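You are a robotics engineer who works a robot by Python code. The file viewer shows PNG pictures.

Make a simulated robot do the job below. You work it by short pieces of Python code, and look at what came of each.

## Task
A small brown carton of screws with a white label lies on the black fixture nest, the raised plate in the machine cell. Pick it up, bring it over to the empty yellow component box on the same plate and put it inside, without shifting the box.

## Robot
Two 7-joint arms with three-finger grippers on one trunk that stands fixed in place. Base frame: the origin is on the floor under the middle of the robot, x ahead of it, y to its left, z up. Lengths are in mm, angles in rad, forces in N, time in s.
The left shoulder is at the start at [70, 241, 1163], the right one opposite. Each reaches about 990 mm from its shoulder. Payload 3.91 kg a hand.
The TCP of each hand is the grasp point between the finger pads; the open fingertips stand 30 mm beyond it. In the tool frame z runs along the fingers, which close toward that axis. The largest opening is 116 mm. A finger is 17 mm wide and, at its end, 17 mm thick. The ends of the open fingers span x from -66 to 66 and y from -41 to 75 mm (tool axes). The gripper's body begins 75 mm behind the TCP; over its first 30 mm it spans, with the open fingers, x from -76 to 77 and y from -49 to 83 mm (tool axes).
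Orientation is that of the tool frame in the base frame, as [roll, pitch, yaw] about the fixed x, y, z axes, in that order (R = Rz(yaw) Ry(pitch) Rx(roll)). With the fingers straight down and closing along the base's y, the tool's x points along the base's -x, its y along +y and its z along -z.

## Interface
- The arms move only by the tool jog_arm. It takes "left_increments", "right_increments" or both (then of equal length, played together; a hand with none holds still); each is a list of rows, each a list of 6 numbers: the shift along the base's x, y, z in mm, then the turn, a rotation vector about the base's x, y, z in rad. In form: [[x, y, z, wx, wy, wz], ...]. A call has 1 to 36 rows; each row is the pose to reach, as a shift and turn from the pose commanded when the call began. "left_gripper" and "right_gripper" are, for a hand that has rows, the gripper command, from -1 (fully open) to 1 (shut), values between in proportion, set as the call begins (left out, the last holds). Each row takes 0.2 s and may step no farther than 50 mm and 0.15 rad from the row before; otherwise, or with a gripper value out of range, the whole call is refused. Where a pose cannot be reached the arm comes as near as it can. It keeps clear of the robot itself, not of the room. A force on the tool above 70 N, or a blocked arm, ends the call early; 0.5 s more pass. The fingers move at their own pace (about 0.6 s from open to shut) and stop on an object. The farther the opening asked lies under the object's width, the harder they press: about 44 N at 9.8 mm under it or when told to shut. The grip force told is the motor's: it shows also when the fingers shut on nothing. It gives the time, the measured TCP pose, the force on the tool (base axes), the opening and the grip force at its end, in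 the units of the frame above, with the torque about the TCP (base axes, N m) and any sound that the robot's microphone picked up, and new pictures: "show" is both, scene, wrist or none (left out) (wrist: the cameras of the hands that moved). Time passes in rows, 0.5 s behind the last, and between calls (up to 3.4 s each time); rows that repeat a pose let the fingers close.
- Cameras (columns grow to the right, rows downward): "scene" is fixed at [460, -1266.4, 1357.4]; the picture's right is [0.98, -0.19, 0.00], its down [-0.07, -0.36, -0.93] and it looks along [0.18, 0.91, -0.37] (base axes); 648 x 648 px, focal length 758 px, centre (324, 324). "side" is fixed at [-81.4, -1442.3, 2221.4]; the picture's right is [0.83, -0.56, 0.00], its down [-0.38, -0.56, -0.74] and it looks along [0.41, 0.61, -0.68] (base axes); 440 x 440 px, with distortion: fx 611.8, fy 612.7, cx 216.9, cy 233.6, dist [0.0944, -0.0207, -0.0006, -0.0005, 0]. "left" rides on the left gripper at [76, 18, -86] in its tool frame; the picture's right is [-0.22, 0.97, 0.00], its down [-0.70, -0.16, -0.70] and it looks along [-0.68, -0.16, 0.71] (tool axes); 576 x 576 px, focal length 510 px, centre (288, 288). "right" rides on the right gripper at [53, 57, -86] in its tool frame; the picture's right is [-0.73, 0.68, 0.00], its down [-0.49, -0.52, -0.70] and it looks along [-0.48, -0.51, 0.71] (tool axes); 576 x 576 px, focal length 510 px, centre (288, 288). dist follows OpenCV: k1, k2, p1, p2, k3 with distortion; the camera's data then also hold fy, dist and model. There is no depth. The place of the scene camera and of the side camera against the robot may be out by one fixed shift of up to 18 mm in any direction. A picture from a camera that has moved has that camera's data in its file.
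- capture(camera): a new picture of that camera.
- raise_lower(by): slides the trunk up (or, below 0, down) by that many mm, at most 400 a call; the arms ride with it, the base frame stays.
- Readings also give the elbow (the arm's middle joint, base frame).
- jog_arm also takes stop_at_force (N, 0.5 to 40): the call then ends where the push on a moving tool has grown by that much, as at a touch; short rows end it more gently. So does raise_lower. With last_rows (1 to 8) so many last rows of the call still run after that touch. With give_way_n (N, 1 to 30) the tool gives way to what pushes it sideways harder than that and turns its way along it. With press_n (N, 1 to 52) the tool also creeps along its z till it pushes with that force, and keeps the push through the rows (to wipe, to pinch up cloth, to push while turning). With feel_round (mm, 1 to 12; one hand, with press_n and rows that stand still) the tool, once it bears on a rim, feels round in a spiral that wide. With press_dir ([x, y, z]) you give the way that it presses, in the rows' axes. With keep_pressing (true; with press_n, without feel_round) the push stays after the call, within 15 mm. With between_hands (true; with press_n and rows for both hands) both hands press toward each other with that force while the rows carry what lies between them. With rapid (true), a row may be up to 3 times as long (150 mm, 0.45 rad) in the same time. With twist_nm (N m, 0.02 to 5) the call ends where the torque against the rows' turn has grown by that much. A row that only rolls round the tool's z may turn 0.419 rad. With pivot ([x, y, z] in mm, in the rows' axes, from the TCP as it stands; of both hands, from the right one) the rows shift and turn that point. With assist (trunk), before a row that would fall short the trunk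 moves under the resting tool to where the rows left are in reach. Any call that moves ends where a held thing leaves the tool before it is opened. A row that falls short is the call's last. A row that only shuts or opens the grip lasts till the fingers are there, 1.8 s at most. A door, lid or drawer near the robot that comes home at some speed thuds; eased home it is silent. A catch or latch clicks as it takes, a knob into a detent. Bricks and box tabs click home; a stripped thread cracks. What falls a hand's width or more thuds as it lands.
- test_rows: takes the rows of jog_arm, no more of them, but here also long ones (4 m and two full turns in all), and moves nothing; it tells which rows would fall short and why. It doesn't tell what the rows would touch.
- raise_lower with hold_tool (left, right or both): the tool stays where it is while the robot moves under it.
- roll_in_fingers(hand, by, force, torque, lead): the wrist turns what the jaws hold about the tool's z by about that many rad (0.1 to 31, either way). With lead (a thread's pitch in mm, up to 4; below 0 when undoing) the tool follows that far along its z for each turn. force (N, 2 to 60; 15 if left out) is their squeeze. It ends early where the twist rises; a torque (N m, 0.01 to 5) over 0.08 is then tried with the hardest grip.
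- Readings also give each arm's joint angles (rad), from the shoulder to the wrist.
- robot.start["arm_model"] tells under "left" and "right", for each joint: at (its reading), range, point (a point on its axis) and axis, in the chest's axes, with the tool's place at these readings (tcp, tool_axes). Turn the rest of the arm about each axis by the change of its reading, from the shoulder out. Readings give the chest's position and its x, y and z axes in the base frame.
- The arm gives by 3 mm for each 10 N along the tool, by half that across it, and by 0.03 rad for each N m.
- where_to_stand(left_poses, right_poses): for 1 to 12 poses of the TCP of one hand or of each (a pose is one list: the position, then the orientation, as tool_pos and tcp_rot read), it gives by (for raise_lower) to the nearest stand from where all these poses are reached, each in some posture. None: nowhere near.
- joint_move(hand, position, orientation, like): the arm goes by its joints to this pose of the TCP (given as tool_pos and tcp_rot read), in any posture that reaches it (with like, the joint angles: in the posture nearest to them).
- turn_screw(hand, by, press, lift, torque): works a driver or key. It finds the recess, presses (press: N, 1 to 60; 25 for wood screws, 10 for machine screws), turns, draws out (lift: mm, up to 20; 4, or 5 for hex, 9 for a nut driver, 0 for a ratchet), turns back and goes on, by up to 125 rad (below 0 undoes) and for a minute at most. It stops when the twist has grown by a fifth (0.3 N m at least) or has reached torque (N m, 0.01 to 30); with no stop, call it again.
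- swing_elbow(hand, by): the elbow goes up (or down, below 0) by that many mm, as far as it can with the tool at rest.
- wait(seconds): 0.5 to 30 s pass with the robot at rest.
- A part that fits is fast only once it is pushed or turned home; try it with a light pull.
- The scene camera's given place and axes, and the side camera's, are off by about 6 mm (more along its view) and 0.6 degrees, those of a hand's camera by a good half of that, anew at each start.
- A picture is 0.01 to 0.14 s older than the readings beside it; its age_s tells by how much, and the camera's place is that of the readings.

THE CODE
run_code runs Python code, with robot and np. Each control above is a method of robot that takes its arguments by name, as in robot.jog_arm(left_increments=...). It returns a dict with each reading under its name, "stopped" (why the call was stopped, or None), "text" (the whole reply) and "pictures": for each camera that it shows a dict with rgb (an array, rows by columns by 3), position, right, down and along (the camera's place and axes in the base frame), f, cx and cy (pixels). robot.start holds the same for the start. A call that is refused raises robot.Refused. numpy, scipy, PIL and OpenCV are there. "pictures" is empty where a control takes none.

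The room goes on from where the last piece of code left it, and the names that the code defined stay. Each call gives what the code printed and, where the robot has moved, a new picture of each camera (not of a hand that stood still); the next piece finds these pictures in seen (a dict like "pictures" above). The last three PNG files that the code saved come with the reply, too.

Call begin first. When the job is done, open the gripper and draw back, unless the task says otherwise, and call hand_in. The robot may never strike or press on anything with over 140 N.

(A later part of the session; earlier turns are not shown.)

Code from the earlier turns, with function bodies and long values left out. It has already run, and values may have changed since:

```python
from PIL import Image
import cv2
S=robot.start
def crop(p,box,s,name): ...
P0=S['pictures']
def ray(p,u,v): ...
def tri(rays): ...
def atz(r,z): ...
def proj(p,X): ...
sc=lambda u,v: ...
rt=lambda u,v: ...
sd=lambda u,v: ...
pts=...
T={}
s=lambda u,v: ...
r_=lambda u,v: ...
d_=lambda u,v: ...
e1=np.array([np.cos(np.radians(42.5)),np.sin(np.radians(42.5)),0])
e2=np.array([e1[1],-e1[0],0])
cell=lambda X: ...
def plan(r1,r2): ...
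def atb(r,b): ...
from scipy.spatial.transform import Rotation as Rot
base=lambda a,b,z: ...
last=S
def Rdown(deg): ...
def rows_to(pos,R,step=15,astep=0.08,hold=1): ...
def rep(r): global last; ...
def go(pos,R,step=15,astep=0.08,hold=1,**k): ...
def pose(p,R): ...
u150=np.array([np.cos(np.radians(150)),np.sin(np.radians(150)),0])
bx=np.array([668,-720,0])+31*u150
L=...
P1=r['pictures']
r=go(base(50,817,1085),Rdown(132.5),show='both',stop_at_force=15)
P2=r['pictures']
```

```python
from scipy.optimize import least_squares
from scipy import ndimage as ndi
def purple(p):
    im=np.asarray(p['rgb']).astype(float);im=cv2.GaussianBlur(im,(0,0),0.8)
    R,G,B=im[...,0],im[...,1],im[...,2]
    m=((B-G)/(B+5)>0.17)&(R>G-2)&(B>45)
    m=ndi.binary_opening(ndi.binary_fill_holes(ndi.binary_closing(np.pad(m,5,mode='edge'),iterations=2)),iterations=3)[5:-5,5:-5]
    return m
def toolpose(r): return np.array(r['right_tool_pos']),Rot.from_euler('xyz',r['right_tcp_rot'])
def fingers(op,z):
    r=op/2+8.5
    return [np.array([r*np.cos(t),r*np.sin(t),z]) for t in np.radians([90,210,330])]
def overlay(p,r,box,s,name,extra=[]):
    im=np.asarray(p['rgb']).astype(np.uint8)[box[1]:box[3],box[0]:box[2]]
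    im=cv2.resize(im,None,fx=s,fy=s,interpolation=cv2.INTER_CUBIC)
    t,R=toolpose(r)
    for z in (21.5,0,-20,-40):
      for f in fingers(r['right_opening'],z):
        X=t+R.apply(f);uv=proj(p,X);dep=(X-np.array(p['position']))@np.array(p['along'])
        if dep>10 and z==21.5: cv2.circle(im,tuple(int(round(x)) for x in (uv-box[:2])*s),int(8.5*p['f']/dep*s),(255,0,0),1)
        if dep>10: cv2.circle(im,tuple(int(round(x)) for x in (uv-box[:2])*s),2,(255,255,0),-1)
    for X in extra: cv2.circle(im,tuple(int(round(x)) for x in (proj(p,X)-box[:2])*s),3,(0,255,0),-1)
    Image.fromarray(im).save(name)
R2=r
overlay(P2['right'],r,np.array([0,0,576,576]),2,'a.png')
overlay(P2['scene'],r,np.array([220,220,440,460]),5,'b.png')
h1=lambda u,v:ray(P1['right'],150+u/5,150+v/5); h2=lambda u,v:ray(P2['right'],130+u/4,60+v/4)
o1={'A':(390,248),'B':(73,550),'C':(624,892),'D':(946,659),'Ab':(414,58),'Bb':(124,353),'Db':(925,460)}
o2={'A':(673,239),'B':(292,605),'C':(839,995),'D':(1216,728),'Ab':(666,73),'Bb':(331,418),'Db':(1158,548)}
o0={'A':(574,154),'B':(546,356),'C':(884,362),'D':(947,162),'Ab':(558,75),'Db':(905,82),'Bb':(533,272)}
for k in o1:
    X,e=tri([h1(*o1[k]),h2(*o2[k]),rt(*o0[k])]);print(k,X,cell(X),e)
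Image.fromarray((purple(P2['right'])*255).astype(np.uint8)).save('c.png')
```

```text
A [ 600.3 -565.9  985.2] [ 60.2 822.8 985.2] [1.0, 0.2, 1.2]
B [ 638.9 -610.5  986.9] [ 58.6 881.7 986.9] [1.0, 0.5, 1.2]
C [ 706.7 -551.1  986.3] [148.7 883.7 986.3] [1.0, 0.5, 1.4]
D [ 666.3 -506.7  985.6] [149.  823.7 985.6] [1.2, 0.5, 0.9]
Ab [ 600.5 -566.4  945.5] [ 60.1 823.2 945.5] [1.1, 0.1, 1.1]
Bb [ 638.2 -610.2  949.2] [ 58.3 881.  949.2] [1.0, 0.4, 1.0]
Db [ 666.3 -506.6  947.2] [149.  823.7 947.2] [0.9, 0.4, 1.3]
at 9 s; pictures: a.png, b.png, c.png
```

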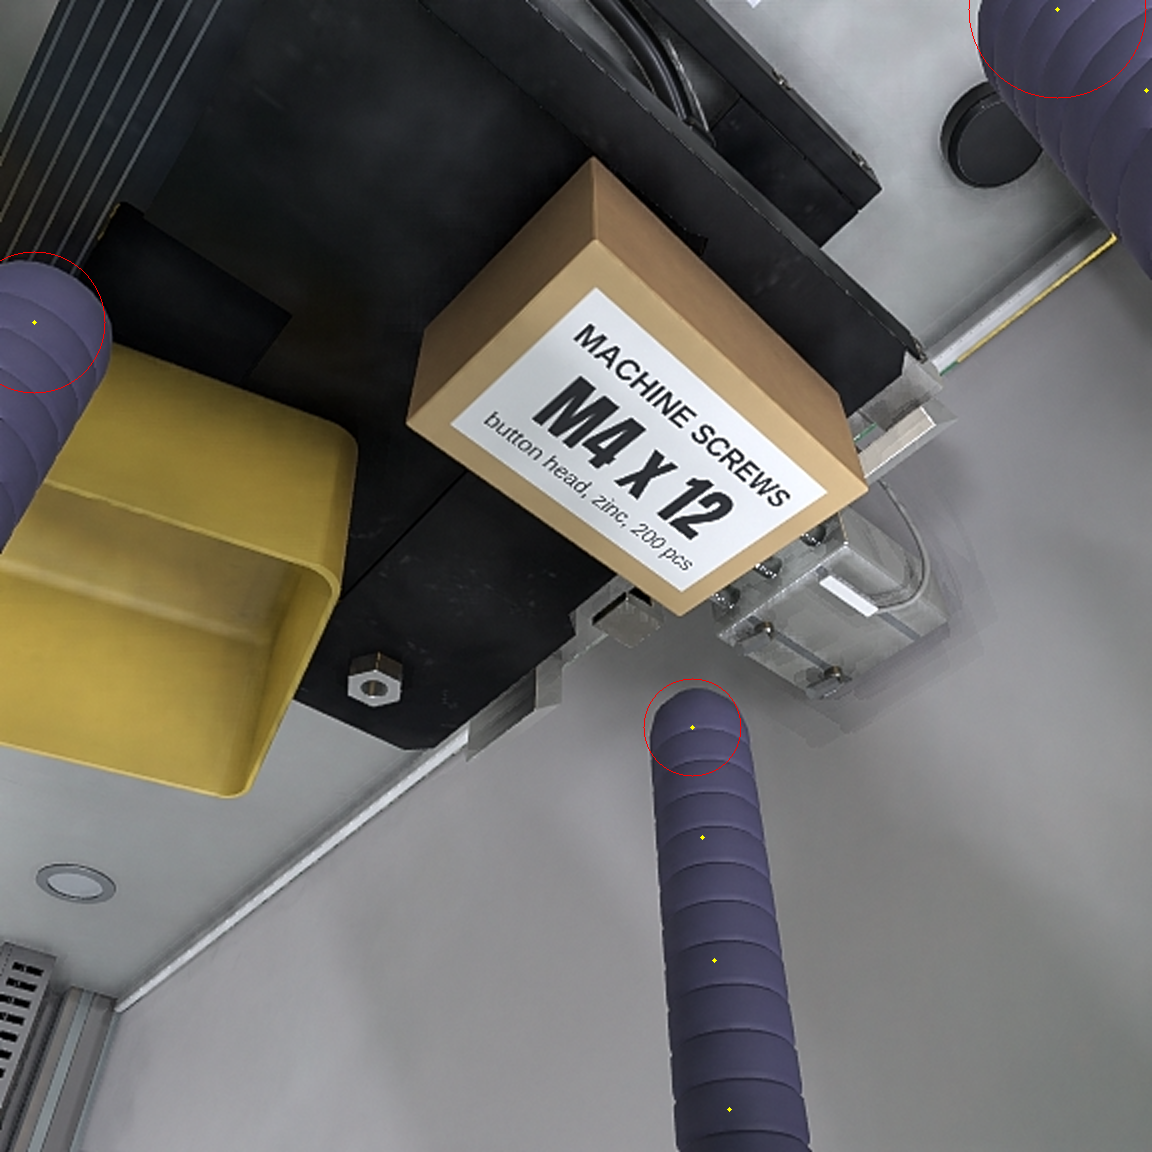

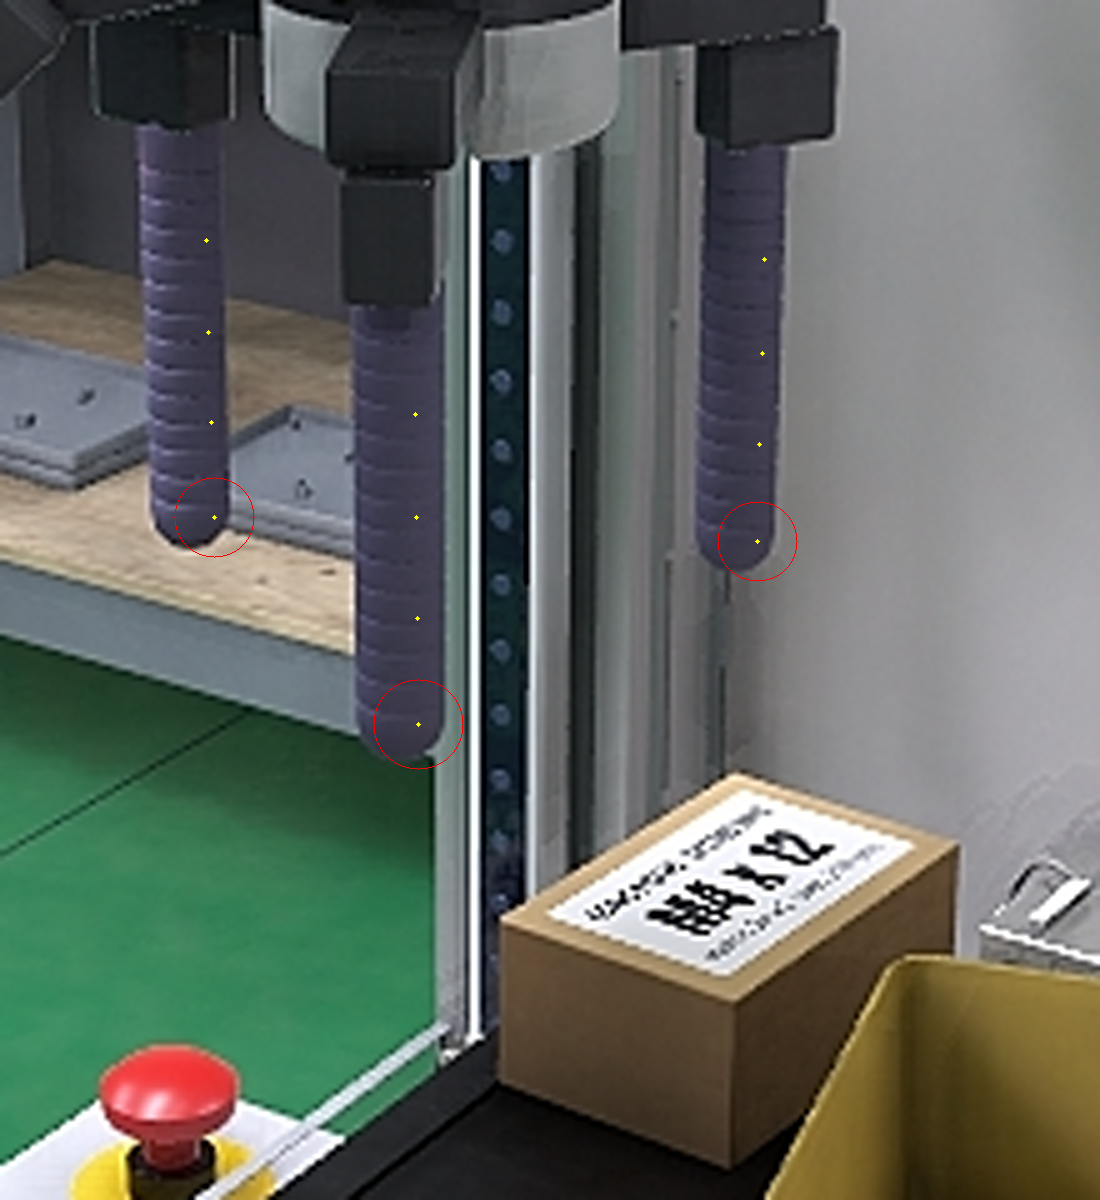

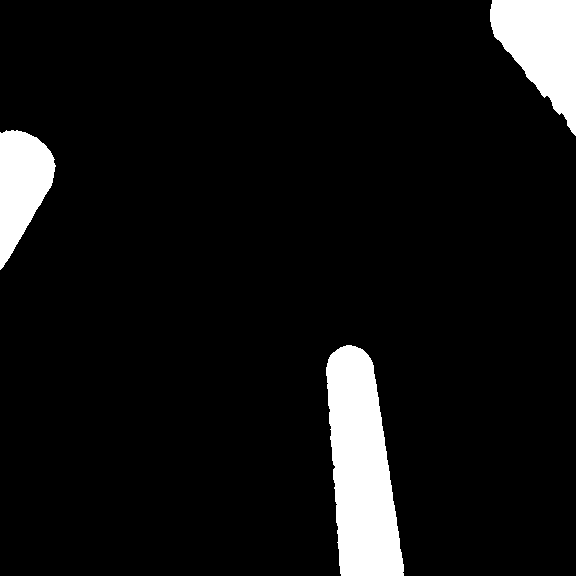

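```python
R1_pose=(np.array([522.9,-525.9,1129.5]),Rot.from_euler('xyz',[-3.14,-0.002,-2.401]))
def adj(p,x):
    M=np.array([p['right'],p['down'],p['along']]).T
    q=dict(p);q['position']=np.array(p['position'])+M@x[:3]
    M2=M@Rot.from_rotvec(x[3:]).as_matrix();q['right'],q['down'],q['along']=M2.T
    return q
m=purple(P2['right']);edge=m&~ndi.binary_erosion(np.pad(m,1,mode='edge'))[1:-1,1:-1]
vv,uu=np.nonzero(edge);E=np.c_[uu,vv][::12]+0.5
def corners(c):
    a,b,z,th,Ln,W,H=c
    ex=np.cos(th)*e1+np.sin(th)*e2;ey=-np.sin(th)*e1+np.cos(th)*e2;o=base(a,b,z);dz=np.array([0,0,-H])
    d={'A':o-ex*Ln/2-ey*W/2,'B':o-ex*Ln/2+ey*W/2,'C':o+ex*Ln/2+ey*W/2,'D':o+ex*Ln/2-ey*W/2}
    d.update({k+'b':v+dz for k,v in list(d.items())});return d
obs=[(P0['right'],'h',{k:(170+u/3,110+v/3) for k,(u,v) in o0.items()}),(P1['right'],'h',{k:(150+u/5,150+v/5) for k,(u,v) in o1.items()}),(P2['right'],'h',{k:(130+u/4,60+v/4) for k,(u,v) in o2.items()}),
 (P0['scene'],'s',{k:(300+u/4,350+v/4) for k,(u,v) in {'A':(80,215),'B':(268,281),'C':(447,156),'D':(268,99),'Ab':(79,345),'Bb':(265,414)}.items()})]
tips=[(R2,P2['scene'],[(220+190/5,220+511/5),(220+735/5,220+533/5),(220+400/5,220+716/5)]),(S,P0['scene'],[(60+400/3,548/3),(60+601/3,601/3),(60+228/3,617/3)])]
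def res(x):
    xh,xs,c=x[:6],x[6:12],x[12:];C=corners(c);out=[]
    for p,t,o in obs:
        q=adj(p,xh if t=='h' else xs)
        for k,uv in o.items(): out+=list((proj(q,C[k])-uv)/0.7)
    q=adj(P2['right'],xh);t,R=toolpose(R2);F=fingers(116.1,21.5)
    for u,v in E:
        o,d=ray(q,u,v);o=R.inv().apply(o-t);d=R.inv().apply(d);ds=[]
        for f in F:
            s_=((f-o)[:2]@d[:2])/(d[:2]@d[:2]);X=o+s_*d
            ds.append(np.linalg.norm((X-f)[:2]) if X[2]<f[2] and s_>0 else np.linalg.norm(np.cross(f-o,d)))
        out.append((min(ds)-8.45)/0.4)
    for r,p,uvs in tips:
        t,R=toolpose(r);q=adj(p,xs)
        for f,uv in zip(F,uvs): out+=list((proj(q,t+R.apply(f))-uv)/0.8)
    return np.r_[out,xh[:3]/3,xh[3:]/0.006,xs[:3]/12,xs[3:]/0.012]
sol=least_squares(res,np.r_[np.zeros(12),104,853,986,0,90,60,40],x_scale=np.r_[1,1,1,.003,.003,.003,1,1,1,.003,.003,.003,1,1,1,.01,1,1,1],loss='soft_l1')
xh,xs,cc=sol.x[:6],sol.x[6:12],sol.x[12:]
print([round(v,4) for v in sol.x],np.sqrt(np.mean(sol.fun**2)),np.degrees(cc[3]))
H0,H1,H2=[adj(P['right'],xh) for P in (P0,P1,P2)];SC=adj(P0['scene'],xs)
for n,rs in {'curtain base L':[ray(H1,457,131),ray(SC,328,425)],'clamp top corner':[ray(H2,130+920/4,60+1030/4),ray(H1,150+762/5,150+908/5)],'nut':[ray(H2,130+228/4,60+1135/4),ray(H1,162,353),ray(H0,405,301)]}.items():
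    X,e=tri(rs);print(n,cell(X),e)
print('curtain edge b+',plan(ray(H1,500,215),ray(SC,329,300)),'b-',plan(ray(H1,530,185),ray(SC,314,300)))
print('post inner edge',plan(ray(H1,500,290),ray(SC,365,300)),plan(ray(H1,500,290),ray(SC,352,300)))
for k,(a,b,c) in list(pts.items())[5:]:
    X,e=tri([ray(SC,300+a[0]/4,350+a[1]/4),ray(H0,170+b[0]/3,110+b[1]/3)]);T[k]=X;print(k,X,e)
print(np.mean([T[k] for k in ('nl','nr','fr','fl')],0))
crop(P1['right'],(380,60,576,480),3,'a.png')
```

```text
[np.float64(-0.9456), np.float64(-2.9154), np.float64(2.9144), np.float64(-0.0053), np.float64(0.0019), np.float64(0.0034), np.float64(-5.6399), np.float64(0.6413), np.float64(0.2481), np.float64(-0.0012), np.float64(0.0133), np.float64(0.0005), np.float64(103.61), np.float64(853.383), np.float64(984.604), np.float64(0.0178), np.float64(89.0568), np.float64(59.3369), np.float64(38.6675)] 0.8242981294709126 1.021641319583357
curtain base L [192.9 735.8 868.3] [3.8, 3.8]
clamp top corner [202.3 912.2 939.7] [0.3, 0.3]
nut [124.6 996.5 954.1] [0.4, 0.5, 0.8]
curtain edge b+ (array([199.7, 735. , 958.8]), array([ 199.7,  735. , 1042.1])) b- (array([199.4, 712.2, 951.6]), array([ 199.4,  712.2, 1037.4]))
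post inner edge (array([237.2, 763.6, 977.4]), array([ 237.2,  763.6, 1037.4])) (array([216.9, 757.5, 995.6]), array([ 216.9,  757.5, 1041.9]))
nl [ 588.1 -764.1 1002.1] [0.1, 0.1]
nr [ 671.9 -814.8 1004.4] [0.3, 0.3]
fr [ 752.  -678.6 1004.1] [0.4, 0.4]
fl [ 667.8 -627.6 1001.7] [0.7, 0.7]
[ 670.  -721.3 1003.1]
at 9 s; pictures: a.png
```

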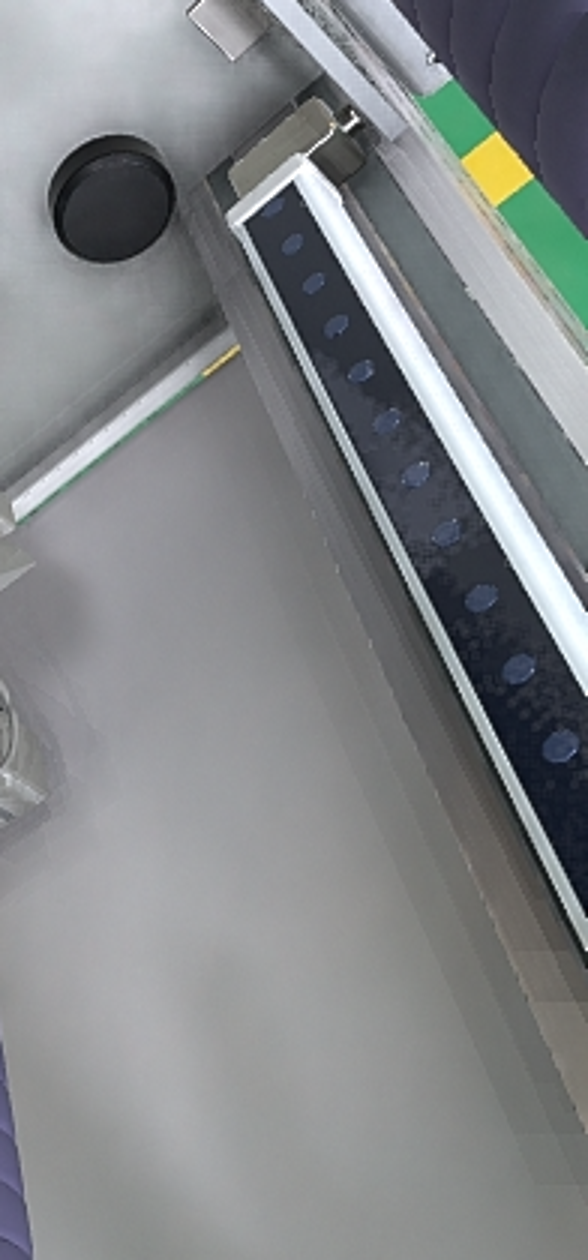

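```python
def rep(r):
    global last
    last=r
    p=np.array(r['right_tool_pos']);el=np.array(r['right_elbow'])
    w=cell(p)[:2];e=cell(el)[:2];u=(w-e)/np.linalg.norm(w-e);q=np.array([-195,710])-e
    print('stopped',r['stopped'],'| tcp',p,'cell',cell(p),'rot',[round(x,3) for x in r['right_tcp_rot']],'F',r['right_ft_force'],'T',r['right_wrist_torque'],'open',r['right_opening'],'grip',r['right_grasp_force'])
    print('   elbow cell',cell(el),'post dist',round(abs(u[0]*q[1]-u[1]*q[0])),'joints',r['right_joint angles'],'chest',r['chest position'], {k:v for k,v in r.items() if 'sound' in k})
az=lambda d:np.array([np.cos(np.radians(d)),np.sin(np.radians(d)),0])
Cc=base(cc[0],cc[1],0);G=Cc+31*az(131.5);print(G)
r=go(G+[0,0,1060],Rdown(131.5),stop_at_force=12)
r=go(G+[0,0,1030],Rdown(131.5),stop_at_force=8,hold=2,show='both');P3=r['pictures'];R3=r
C=corners(cc);t,R=toolpose(r)
foot=[np.r_[(t+R.apply(f))[:2],z] for f in fingers(116,0) for z in (985,946)]
print([cell(f) for f in foot[::2]])
overlay(adj(P3['right'],xh),r,np.array([0,0,576,576]),2,'a.png',list(C.values())+foot)
overlay(adj(P3['scene'],xs),r,np.array([270,270,470,470]),5,'b.png',list(C.values())+foot)
```

```text
[ 632.4 -536.     0. ]
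stopped None | tcp [ 631.9 -537.1 1061.7] cell [ 103.   822.9 1061.7] rot [3.136, 0.006, -2.41] F [-0.9, -0.3, 0.1] T [0.0, 0.01, -0.01] open 116.1 grip 0.1
   elbow cell [-200.7  568.8 1277.6] post dist 105 joints [2.279, 1.061, 0.845, 1.306, 1.292, 1.913, 1.918] chest [4.1, -4.1, 1161.8] {}
stopped None | tcp [ 634.9 -535.3 1029.6] cell [ 106.5  823.6 1029.6] rot [-3.137, 0.004, -2.421] F [0.3, -0.3, 0.5] T [-0.04, 0.01, 0.0] open 116.1 grip 0.0
   elbow cell [-199.7  568.  1264.3] post dist 106 joints [2.229, 1.082, 0.853, 1.339, 1.295, 1.84, 1.983] chest [4.2, -4.0, 1161.8] {}
[array([107.9, 757.1, 985. ]), array([163.3, 858.1, 985. ]), array([ 48.2, 855.6, 985. ])]
at 14 s; pictures: scene, right, side, a.png, b.png
```

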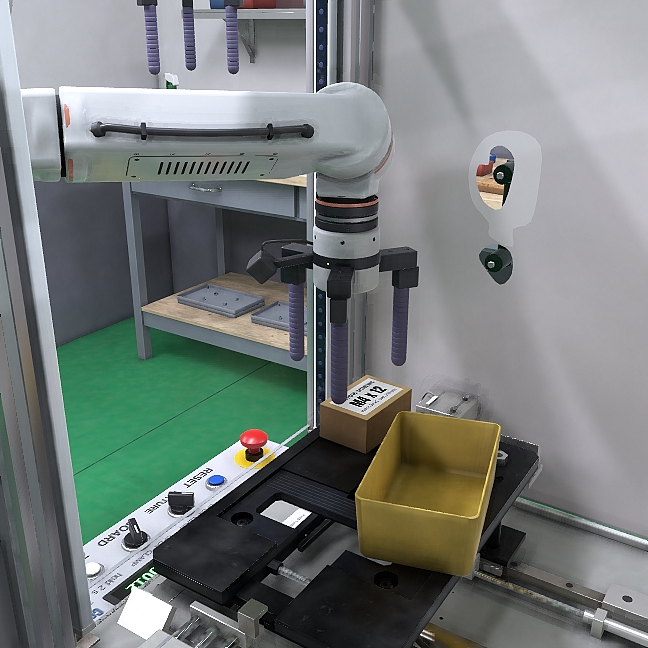

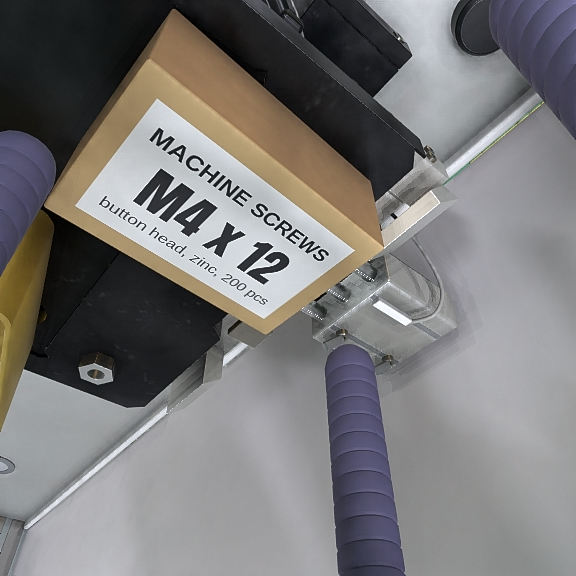

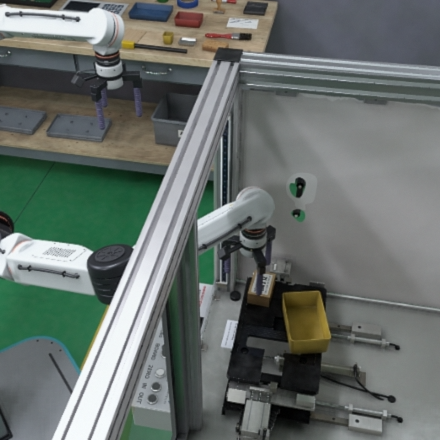

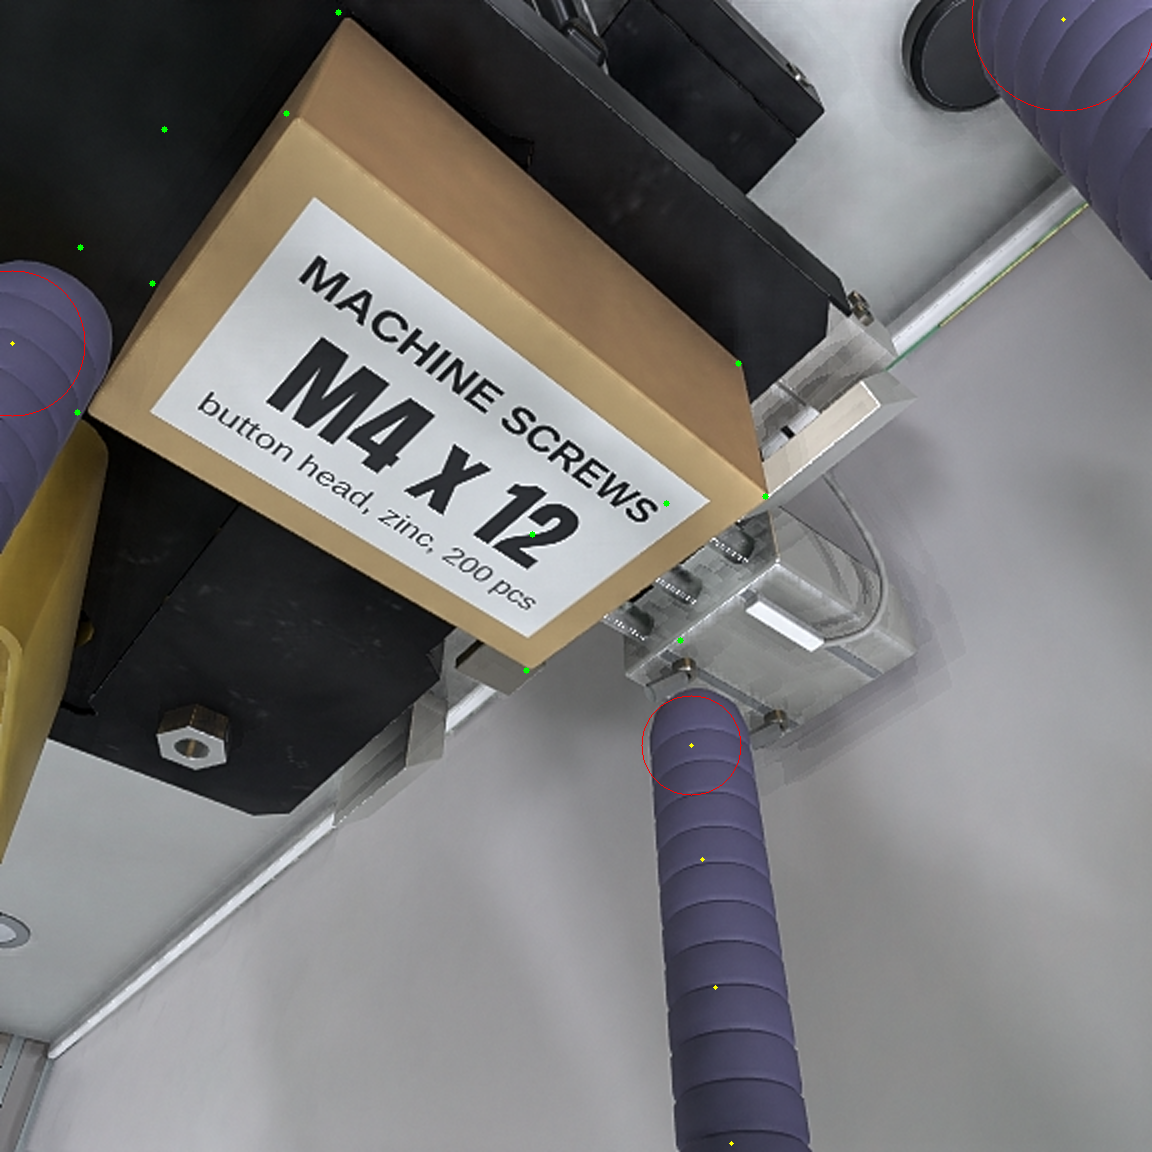

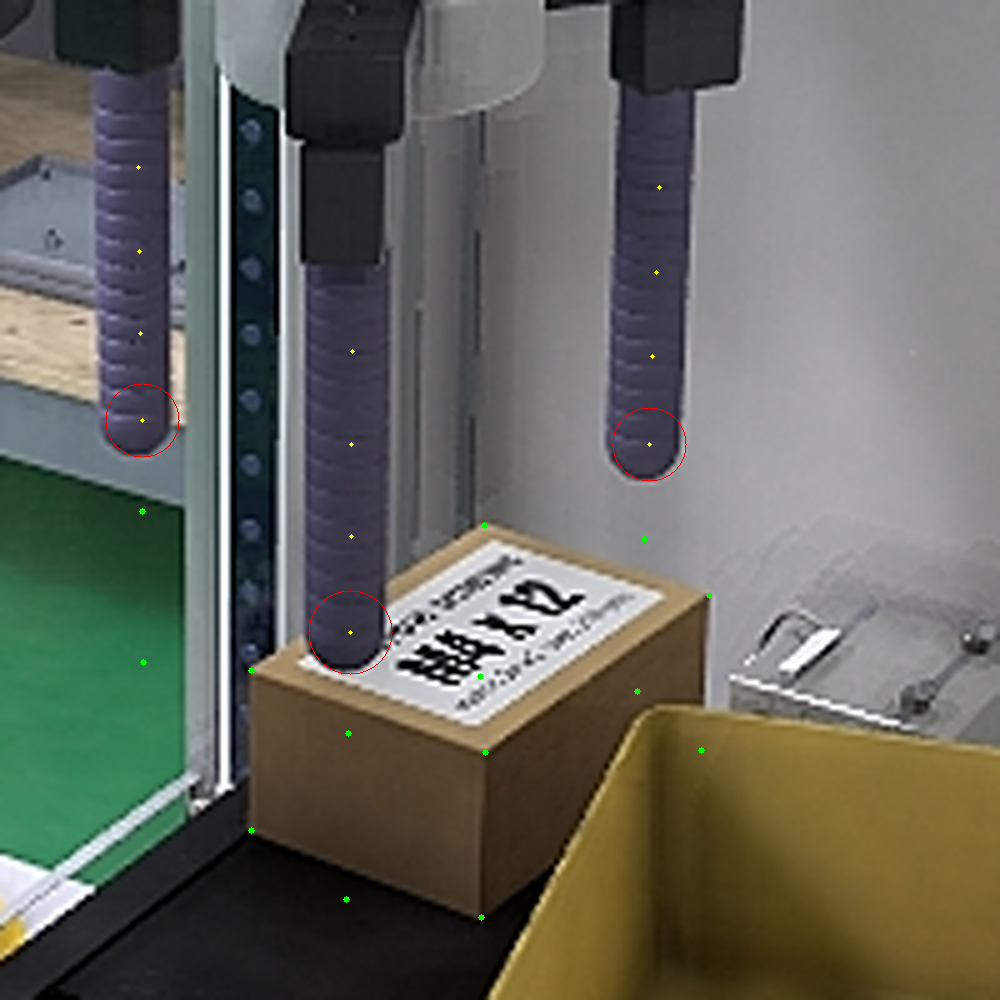

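```python
for (t,R),P in [(toolpose(S),P0),(R1_pose,P1),(toolpose(R2),P2),(toolpose(R3),P3)]:
    p=P['right'];M=np.array([p['right'],p['down'],p['along']]).T
    print(np.round(R.inv().apply(np.array(p['position'])-t),2).tolist(),np.round((R.inv()*Rot.from_matrix(M)).as_rotvec(),4).tolist())
print(np.round(res(sol.x)[54:54+len(E)],1))
print(R3['text'])
```

```text
[53.23, 57.79, -85.15] [-0.3561, -0.9178, 2.2419]
[53.96, 56.48, -86.78] [-0.3609, -0.918, 2.245]
[53.58, 57.01, -85.91] [-0.3593, -0.9174, 2.2418]
[52.48, 57.97, -85.68] [-0.3576, -0.9138, 2.2455]
[ 0.  -0.  -0.2  0.1 -0.6 -0.9 -0.9 -0.6 -0.4 -1.5 -0.5 -1.3 -0.1  0.
 -0.2  0.6  1.6  1.7  1.1  0.6  0.5  0.9  0.5  0.5  0.5  0.9  0.5 -0.7
 -1.3 -1.5 -0.5 -0.3 -0.4 -0.4 -0.3 -0.2 -0.1 -0.  -0.7 -0.6  0.2 -0.4
 -0.4 -0.3 -0.2 -0.1 -0.  -0.7  0.1  0.2 -0.4 -0.4 -0.3 -0.2 -0.1 -0.1
 -0.   0.1 -0.5  0.2 -0.4 -0.3 -0.2 -0.2 -0.1 -0.  -0.6]
time: 14.2
left_tool_pos: [513.0, -38.1, 1317.2]
left_tcp_rot: [3.14, -0.001, -3.141]
left_ft_force: [-0.2, 0.0, -1.1]
left_mean force: [0.28, 0.4, 0.03]
left_wrist_torque: [-0.02, 0.01, 0.02]
left_opening: 115.9
left_grasp_force: 0.2
left_joint angles: [2.787, 0.026, 0.805, 1.311, 0.361, -1.946, 1.395]
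left_elbow: [219.8, 227.7, 1502.7]
right_tool_pos: [634.9, -535.3, 1029.6]
right_tcp_rot: [-3.137, 0.004, -2.421]
right_ft_force: [0.3, -0.3, 0.5]
right_mean force: [-0.04, 0.12, -0.01]
right_wrist_torque: [-0.04, 0.01, 0.0]
right_opening: 116.1
right_grasp_force: 0.0
right_joint angles: [2.229, 1.082, 0.853, 1.339, 1.295, 1.84, 1.983]
right_elbow: [236.5, -553.7, 1264.3]
right joints allow a turn about the tool's z of: [1.047, -4.887]
trunk travel left (down, up): [-700.0, 140.0]
chest position: [4.2, -4.0, 1161.8]
chest axes: [[1.0, 0.0, -0.0037], [0.0, 1.0, 0.0022], [0.0037, -0.0022, 1.0]]
at 14 s; pictures: none, as the robot has not moved
```

```python
tc0=np.array([53.2,57.2,-86.0]);Rc0=Rot.from_rotvec([-0.3585,-0.9168,2.2435])
def cam_from(t,R,x):
    tc=tc0+x[:3];Rc=Rc0*Rot.from_rotvec(x[3:]);M=(R*Rc).as_matrix()
    return dict(position=t+R.apply(tc),right=M[:,0],down=M[:,1],along=M[:,2],f=509.9,cx=288.,cy=288.)
def avgpose(tp,p):
    t,R=tp;Rm=Rot.from_matrix(np.array([p['right'],p['down'],p['along']]).T)*Rc0.inv()
    Ra=Rot.concatenate([R,Rm]).mean();return (t+np.array(p['position'])-Ra.apply(tc0))/2,Ra
o3={'A':(297,116),'B':(88,412),'C':(530,669),'D':(767,494),'Ab':(346,17),'Db':(740,364)}
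views=[(avgpose(toolpose(S),P0['right']),obs[0][2]),(avgpose(R1_pose,P1['right']),obs[1][2]),(avgpose(toolpose(R2),P2['right']),obs[2][2]),(avgpose(toolpose(R3),P3['right']),{k:(u/2,v/2) for k,(u,v) in o3.items()})]
tipobs={0:tips[1][2],2:tips[0][2],3:[(270+135/5,270+420/5),(270+644/5,270+443/5),(270+347/5,270+631/5)]}
def vp(i,x):
    (t,R),_=views[i];d=x[19+6*i:25+6*i];return t+d[:3],Rot.from_rotvec(d[3:])*R
def res2(x):
    xh,xs,c=x[:6],x[6:12],x[12:19];C=corners(c);out=[];F=fingers(116.0,21.5);q_s=adj(P0['scene'],xs)
    for i,(_,o) in enumerate(views):
        t,R=vp(i,x);q=cam_from(t,R,xh)
        for k,uv in o.items(): out+=list((proj(q,C[k])-uv)/0.7)
        d=x[19+6*i:25+6*i];out+=list(d[:3]/0.5)+list(d[3:]/0.002)
        for f,uv in zip(F,tipobs.get(i,[])): out+=list((proj(q_s,t+R.apply(f))-uv)/0.6)
    for k,uv in obs[3][2].items(): out+=list((proj(q_s,C[k])-uv)/0.5)
    q=cam_from(np.zeros(3),Rot.identity(),xh)
    for u,v in E:
        o,d=ray(q,u,v);ds=[]
        for f in F:
            s_=((f-o)[:2]@d[:2])/(d[:2]@d[:2]);X=o+s_*d
            ds.append(np.linalg.norm((X-f)[:2]) if X[2]<f[2] and s_>0 else np.linalg.norm(np.cross(f-o,d)))
        out.append((min(ds)-8.4)/0.3)
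    return np.r_[out,xh[:3]/3,xh[3:]/0.006,xs[:3]/12,xs[3:]/0.012]
sol=least_squares(res2,np.r_[np.zeros(12),104,853,986,0,90,60,40,np.zeros(24)],x_scale='jac',loss='soft_l1')
xh,xs,cc=sol.x[:6],sol.x[6:12],sol.x[12:19]
print(np.round(sol.x[:19],4).tolist(),np.sqrt(np.mean(sol.fun**2)))
t,R=vp(3,sol.x);print('tool',cell(t),np.round(R.as_euler('xyz'),4).tolist())
print('carton in tool frame',{k:R.inv().apply(v-t) for k,v in corners(cc).items()})
print('centre in tool',R.inv().apply(base(cc[0],cc[1],cc[2])-t))
```

```text
[0.9975, -1.3127, 3.4391, -0.0001, 0.0036, -0.0002, -4.416, 0.5698, 1.8228, -0.0017, 0.0115, 0.0021, 103.1469, 852.9205, 984.2489, 0.0135, 88.7489, 59.3212, 38.6078] 0.6035965352743636
tool [ 106.   822.1 1029.5] [-3.139, 0.0032, -2.421]
carton in tool frame {'A': array([46.9, -1.4, 45.1]), 'B': array([ 46.5, -60.8,  45.2]), 'C': array([-42.3, -60.1,  45.5]), 'D': array([-41.8,  -0.8,  45.4]), 'Ab': array([47.1, -1.3, 83.7]), 'Bb': array([ 46.6, -60.7,  83.9]), 'Cb': array([-42.1, -60. ,  84.1]), 'Db': array([-41.7,  -0.7,  84. ])}
centre in tool [  2.3 -30.8  45.3]
at 14 s; pictures: none, as the robot has not moved
```

```python
def rel(d,w=(0,0,0),n=1,hold=1,**k):
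    rows=[list(map(float,np.r_[d,w]*(i+1)/n)) for i in range(n)];rows+=[rows[-1]]*hold
    r=robot.jog_arm(right_increments=rows,**k);rep(r);return r
dx=R.apply([2.3,0,0]);dx[2]=0
r=rel(dx+[0,0,-8],n=3)
r=rel([0,0,-39],n=14,hold=2,stop_at_force=4,show='both');P4=r['pictures'];R4=r
crop(P4['scene'],(270,300,470,500),5,'a.png')
```

```text
stopped None | tcp [ 629.3 -535.1 1019.8] cell [ 102.5  819.7 1019.8] rot [-3.135, 0.004, -2.421] F [0.0, 1.1, -0.1] T [0.0, -0.02, -0.01] open 116.1 grip 0.1
   elbow cell [-206.8  571.9 1264.3] post dist 100 joints [2.222, 1.098, 0.853, 1.356, 1.292, 1.822, 1.993] chest [4.2, -4.0, 1161.8] {}
stopped None | tcp [ 630.7 -534.4  981.6] cell [104.  820.1 981.6] rot [-3.134, -0.004, -2.42] F [0.4, 0.4, 0.2] T [0.05, -0.02, -0.01] open 116.1 grip 0.1
   elbow cell [-204.3  574.4 1249.8] post dist 100 joints [2.155, 1.107, 0.859, 1.374, 1.304, 1.742, 2.046] chest [4.2, -4.0, 1161.8] {}
at 19 s; pictures: scene, right, side, a.png
```

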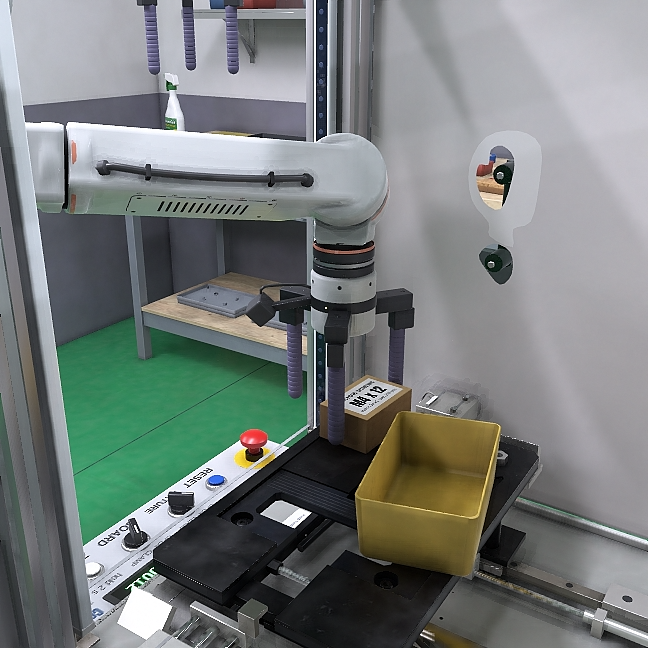

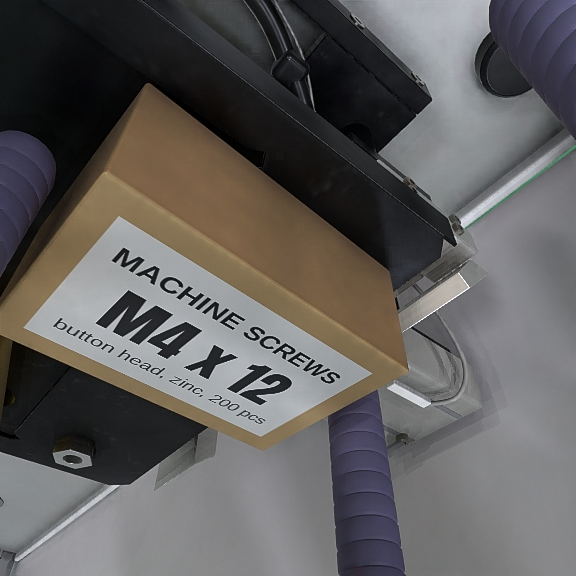

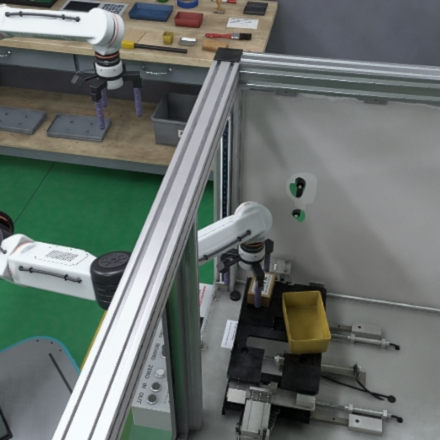

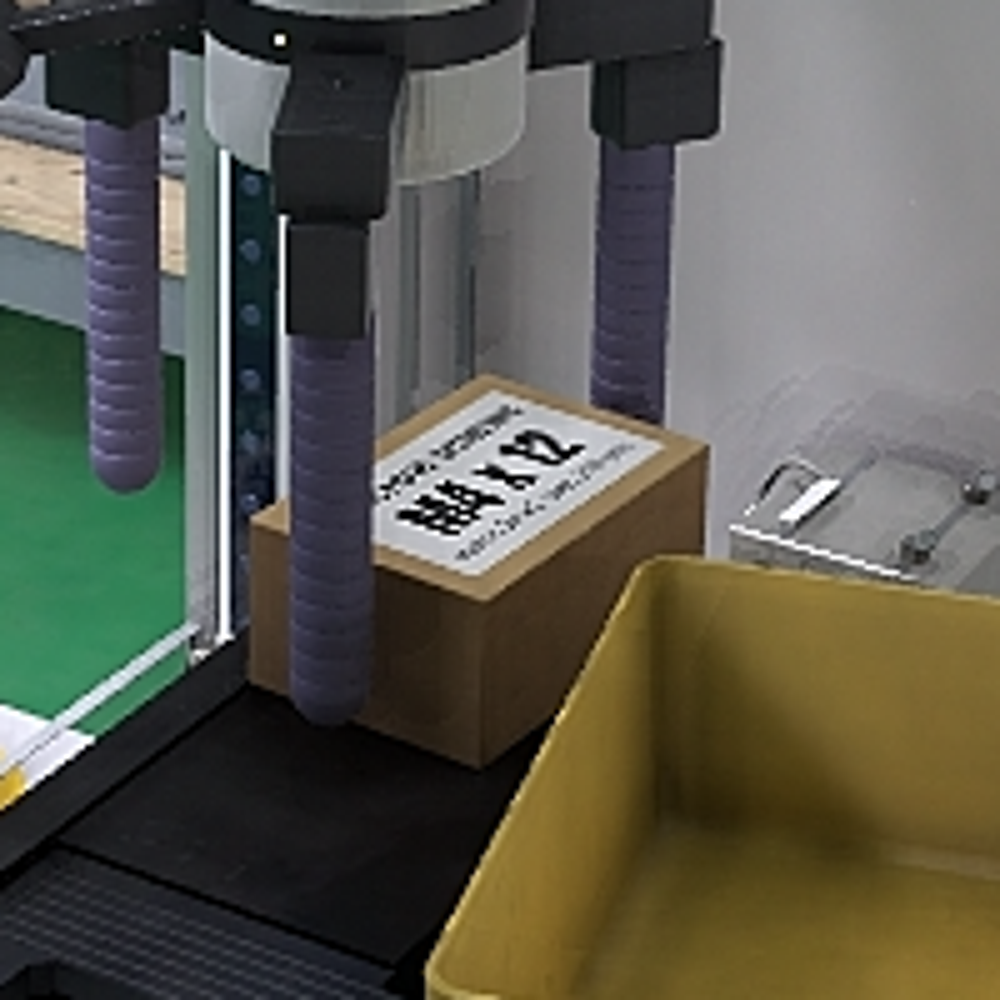

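```python
gcmd=lambda op:1-2*op/116
r=rel(1.5*e2,n=1,hold=1)
r=rel([0,0,0],n=1,hold=4,right_gripper=gcmd(99),show='both');P5=r['pictures'];R5=r
print(r.get('right_mean force'))
crop(P5['scene'],(270,300,470,500),5,'a.png')
```

```text
stopped None | tcp [ 632.8 -536.1  980.4] cell [104.4 822.8 980.4] rot [-3.136, -0.004, -2.42] F [-0.1, -0.5, 0.5] T [0.03, 0.0, 0.04] open 116.1 grip 0.1
   elbow cell [-202.3  571.3 1246.2] post dist 103 joints [2.152, 1.105, 0.86, 1.367, 1.306, 1.74, 2.04] chest [4.2, -4.1, 1161.8] {}
stopped None | tcp [ 633.2 -535.9  980.9] cell [104.8 822.9 980.9] rot [-3.136, -0.004, -2.42] F [0.1, -0.3, 1.4] T [-0.04, -0.1, 0.0] open 105.4 grip 29.6
   elbow cell [-200.6  573.7 1252.1] post dist 102 joints [2.15, 1.101, 0.86, 1.363, 1.307, 1.742, 2.039] chest [4.1, -4.0, 1161.8] {}
[-0.28, 0.11, 0.19]
at 26 s; pictures: scene, right, side, a.png
```

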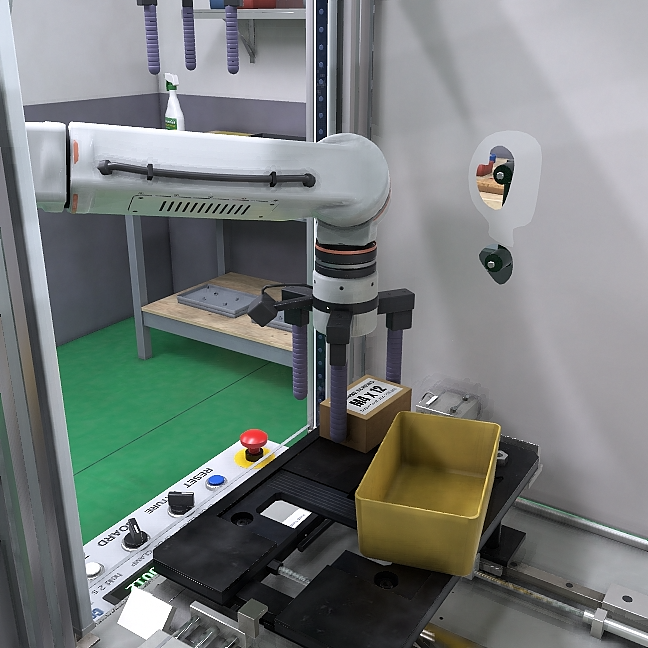

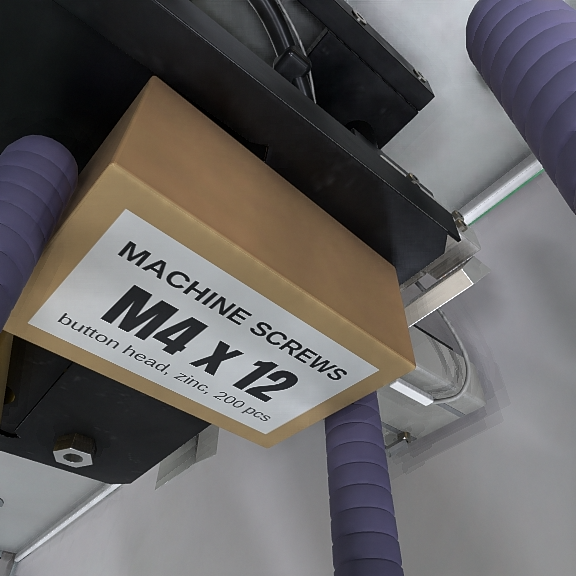

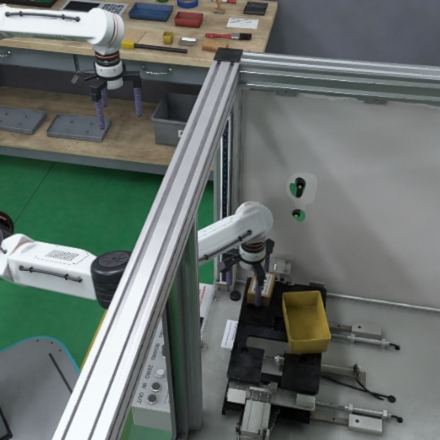

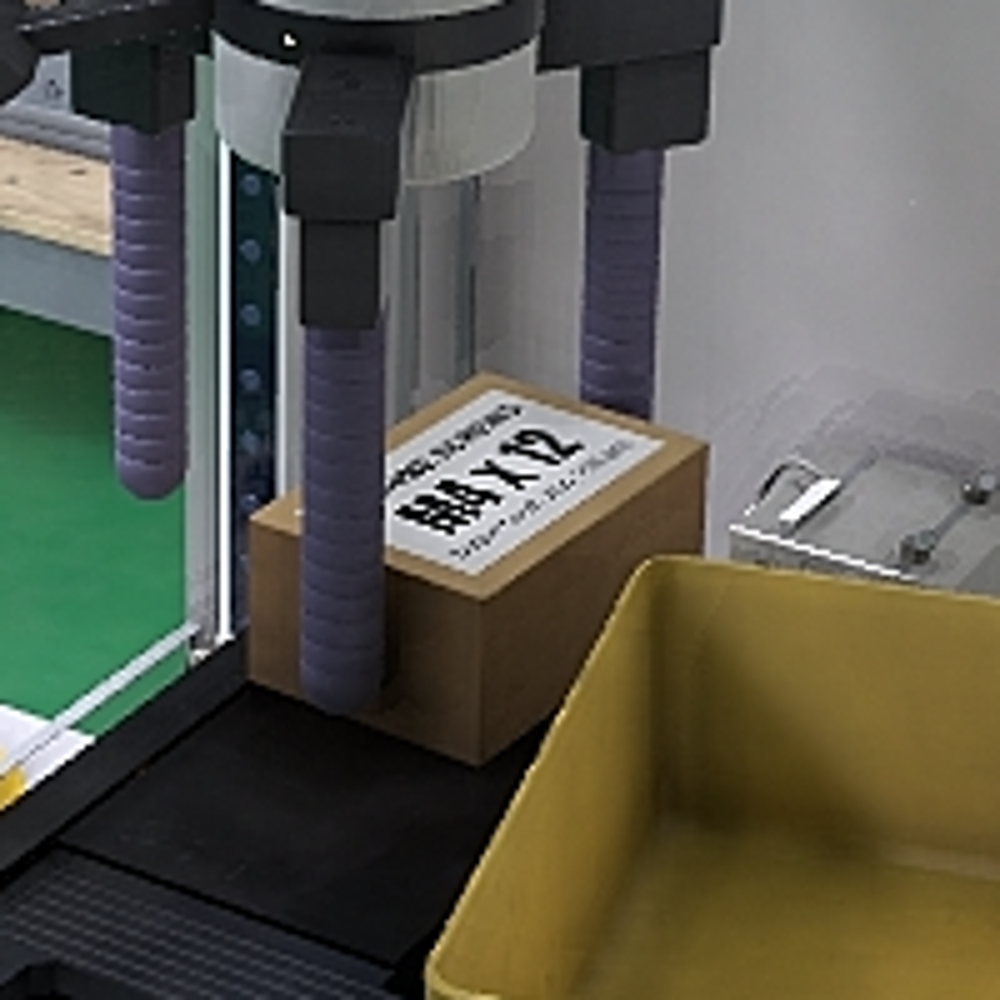

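```python
r=rel([0,0,12],n=4,hold=4,show='both');P6=r['pictures'];R6=r
print(r.get('right_mean force'))
crop(P6['scene'],(270,300,470,500),5,'a.png')
```

```text
stopped None | tcp [ 631.8 -536.5  991.5] cell [103.4 822.4 991.5] rot [-3.141, -0.004, -2.42] F [-0.5, 0.7, -3.3] T [0.13, 0.08, 0.02] open 105.4 grip 28.6
   elbow cell [-204.4  575.1 1251.1] post dist 99 joints [2.173, 1.101, 0.857, 1.363, 1.304, 1.768, 2.025] chest [4.6, -4.4, 1161.8] {}
[-0.2, 0.04, -3.73]
at 30 s; pictures: scene, right, side, a.png
```

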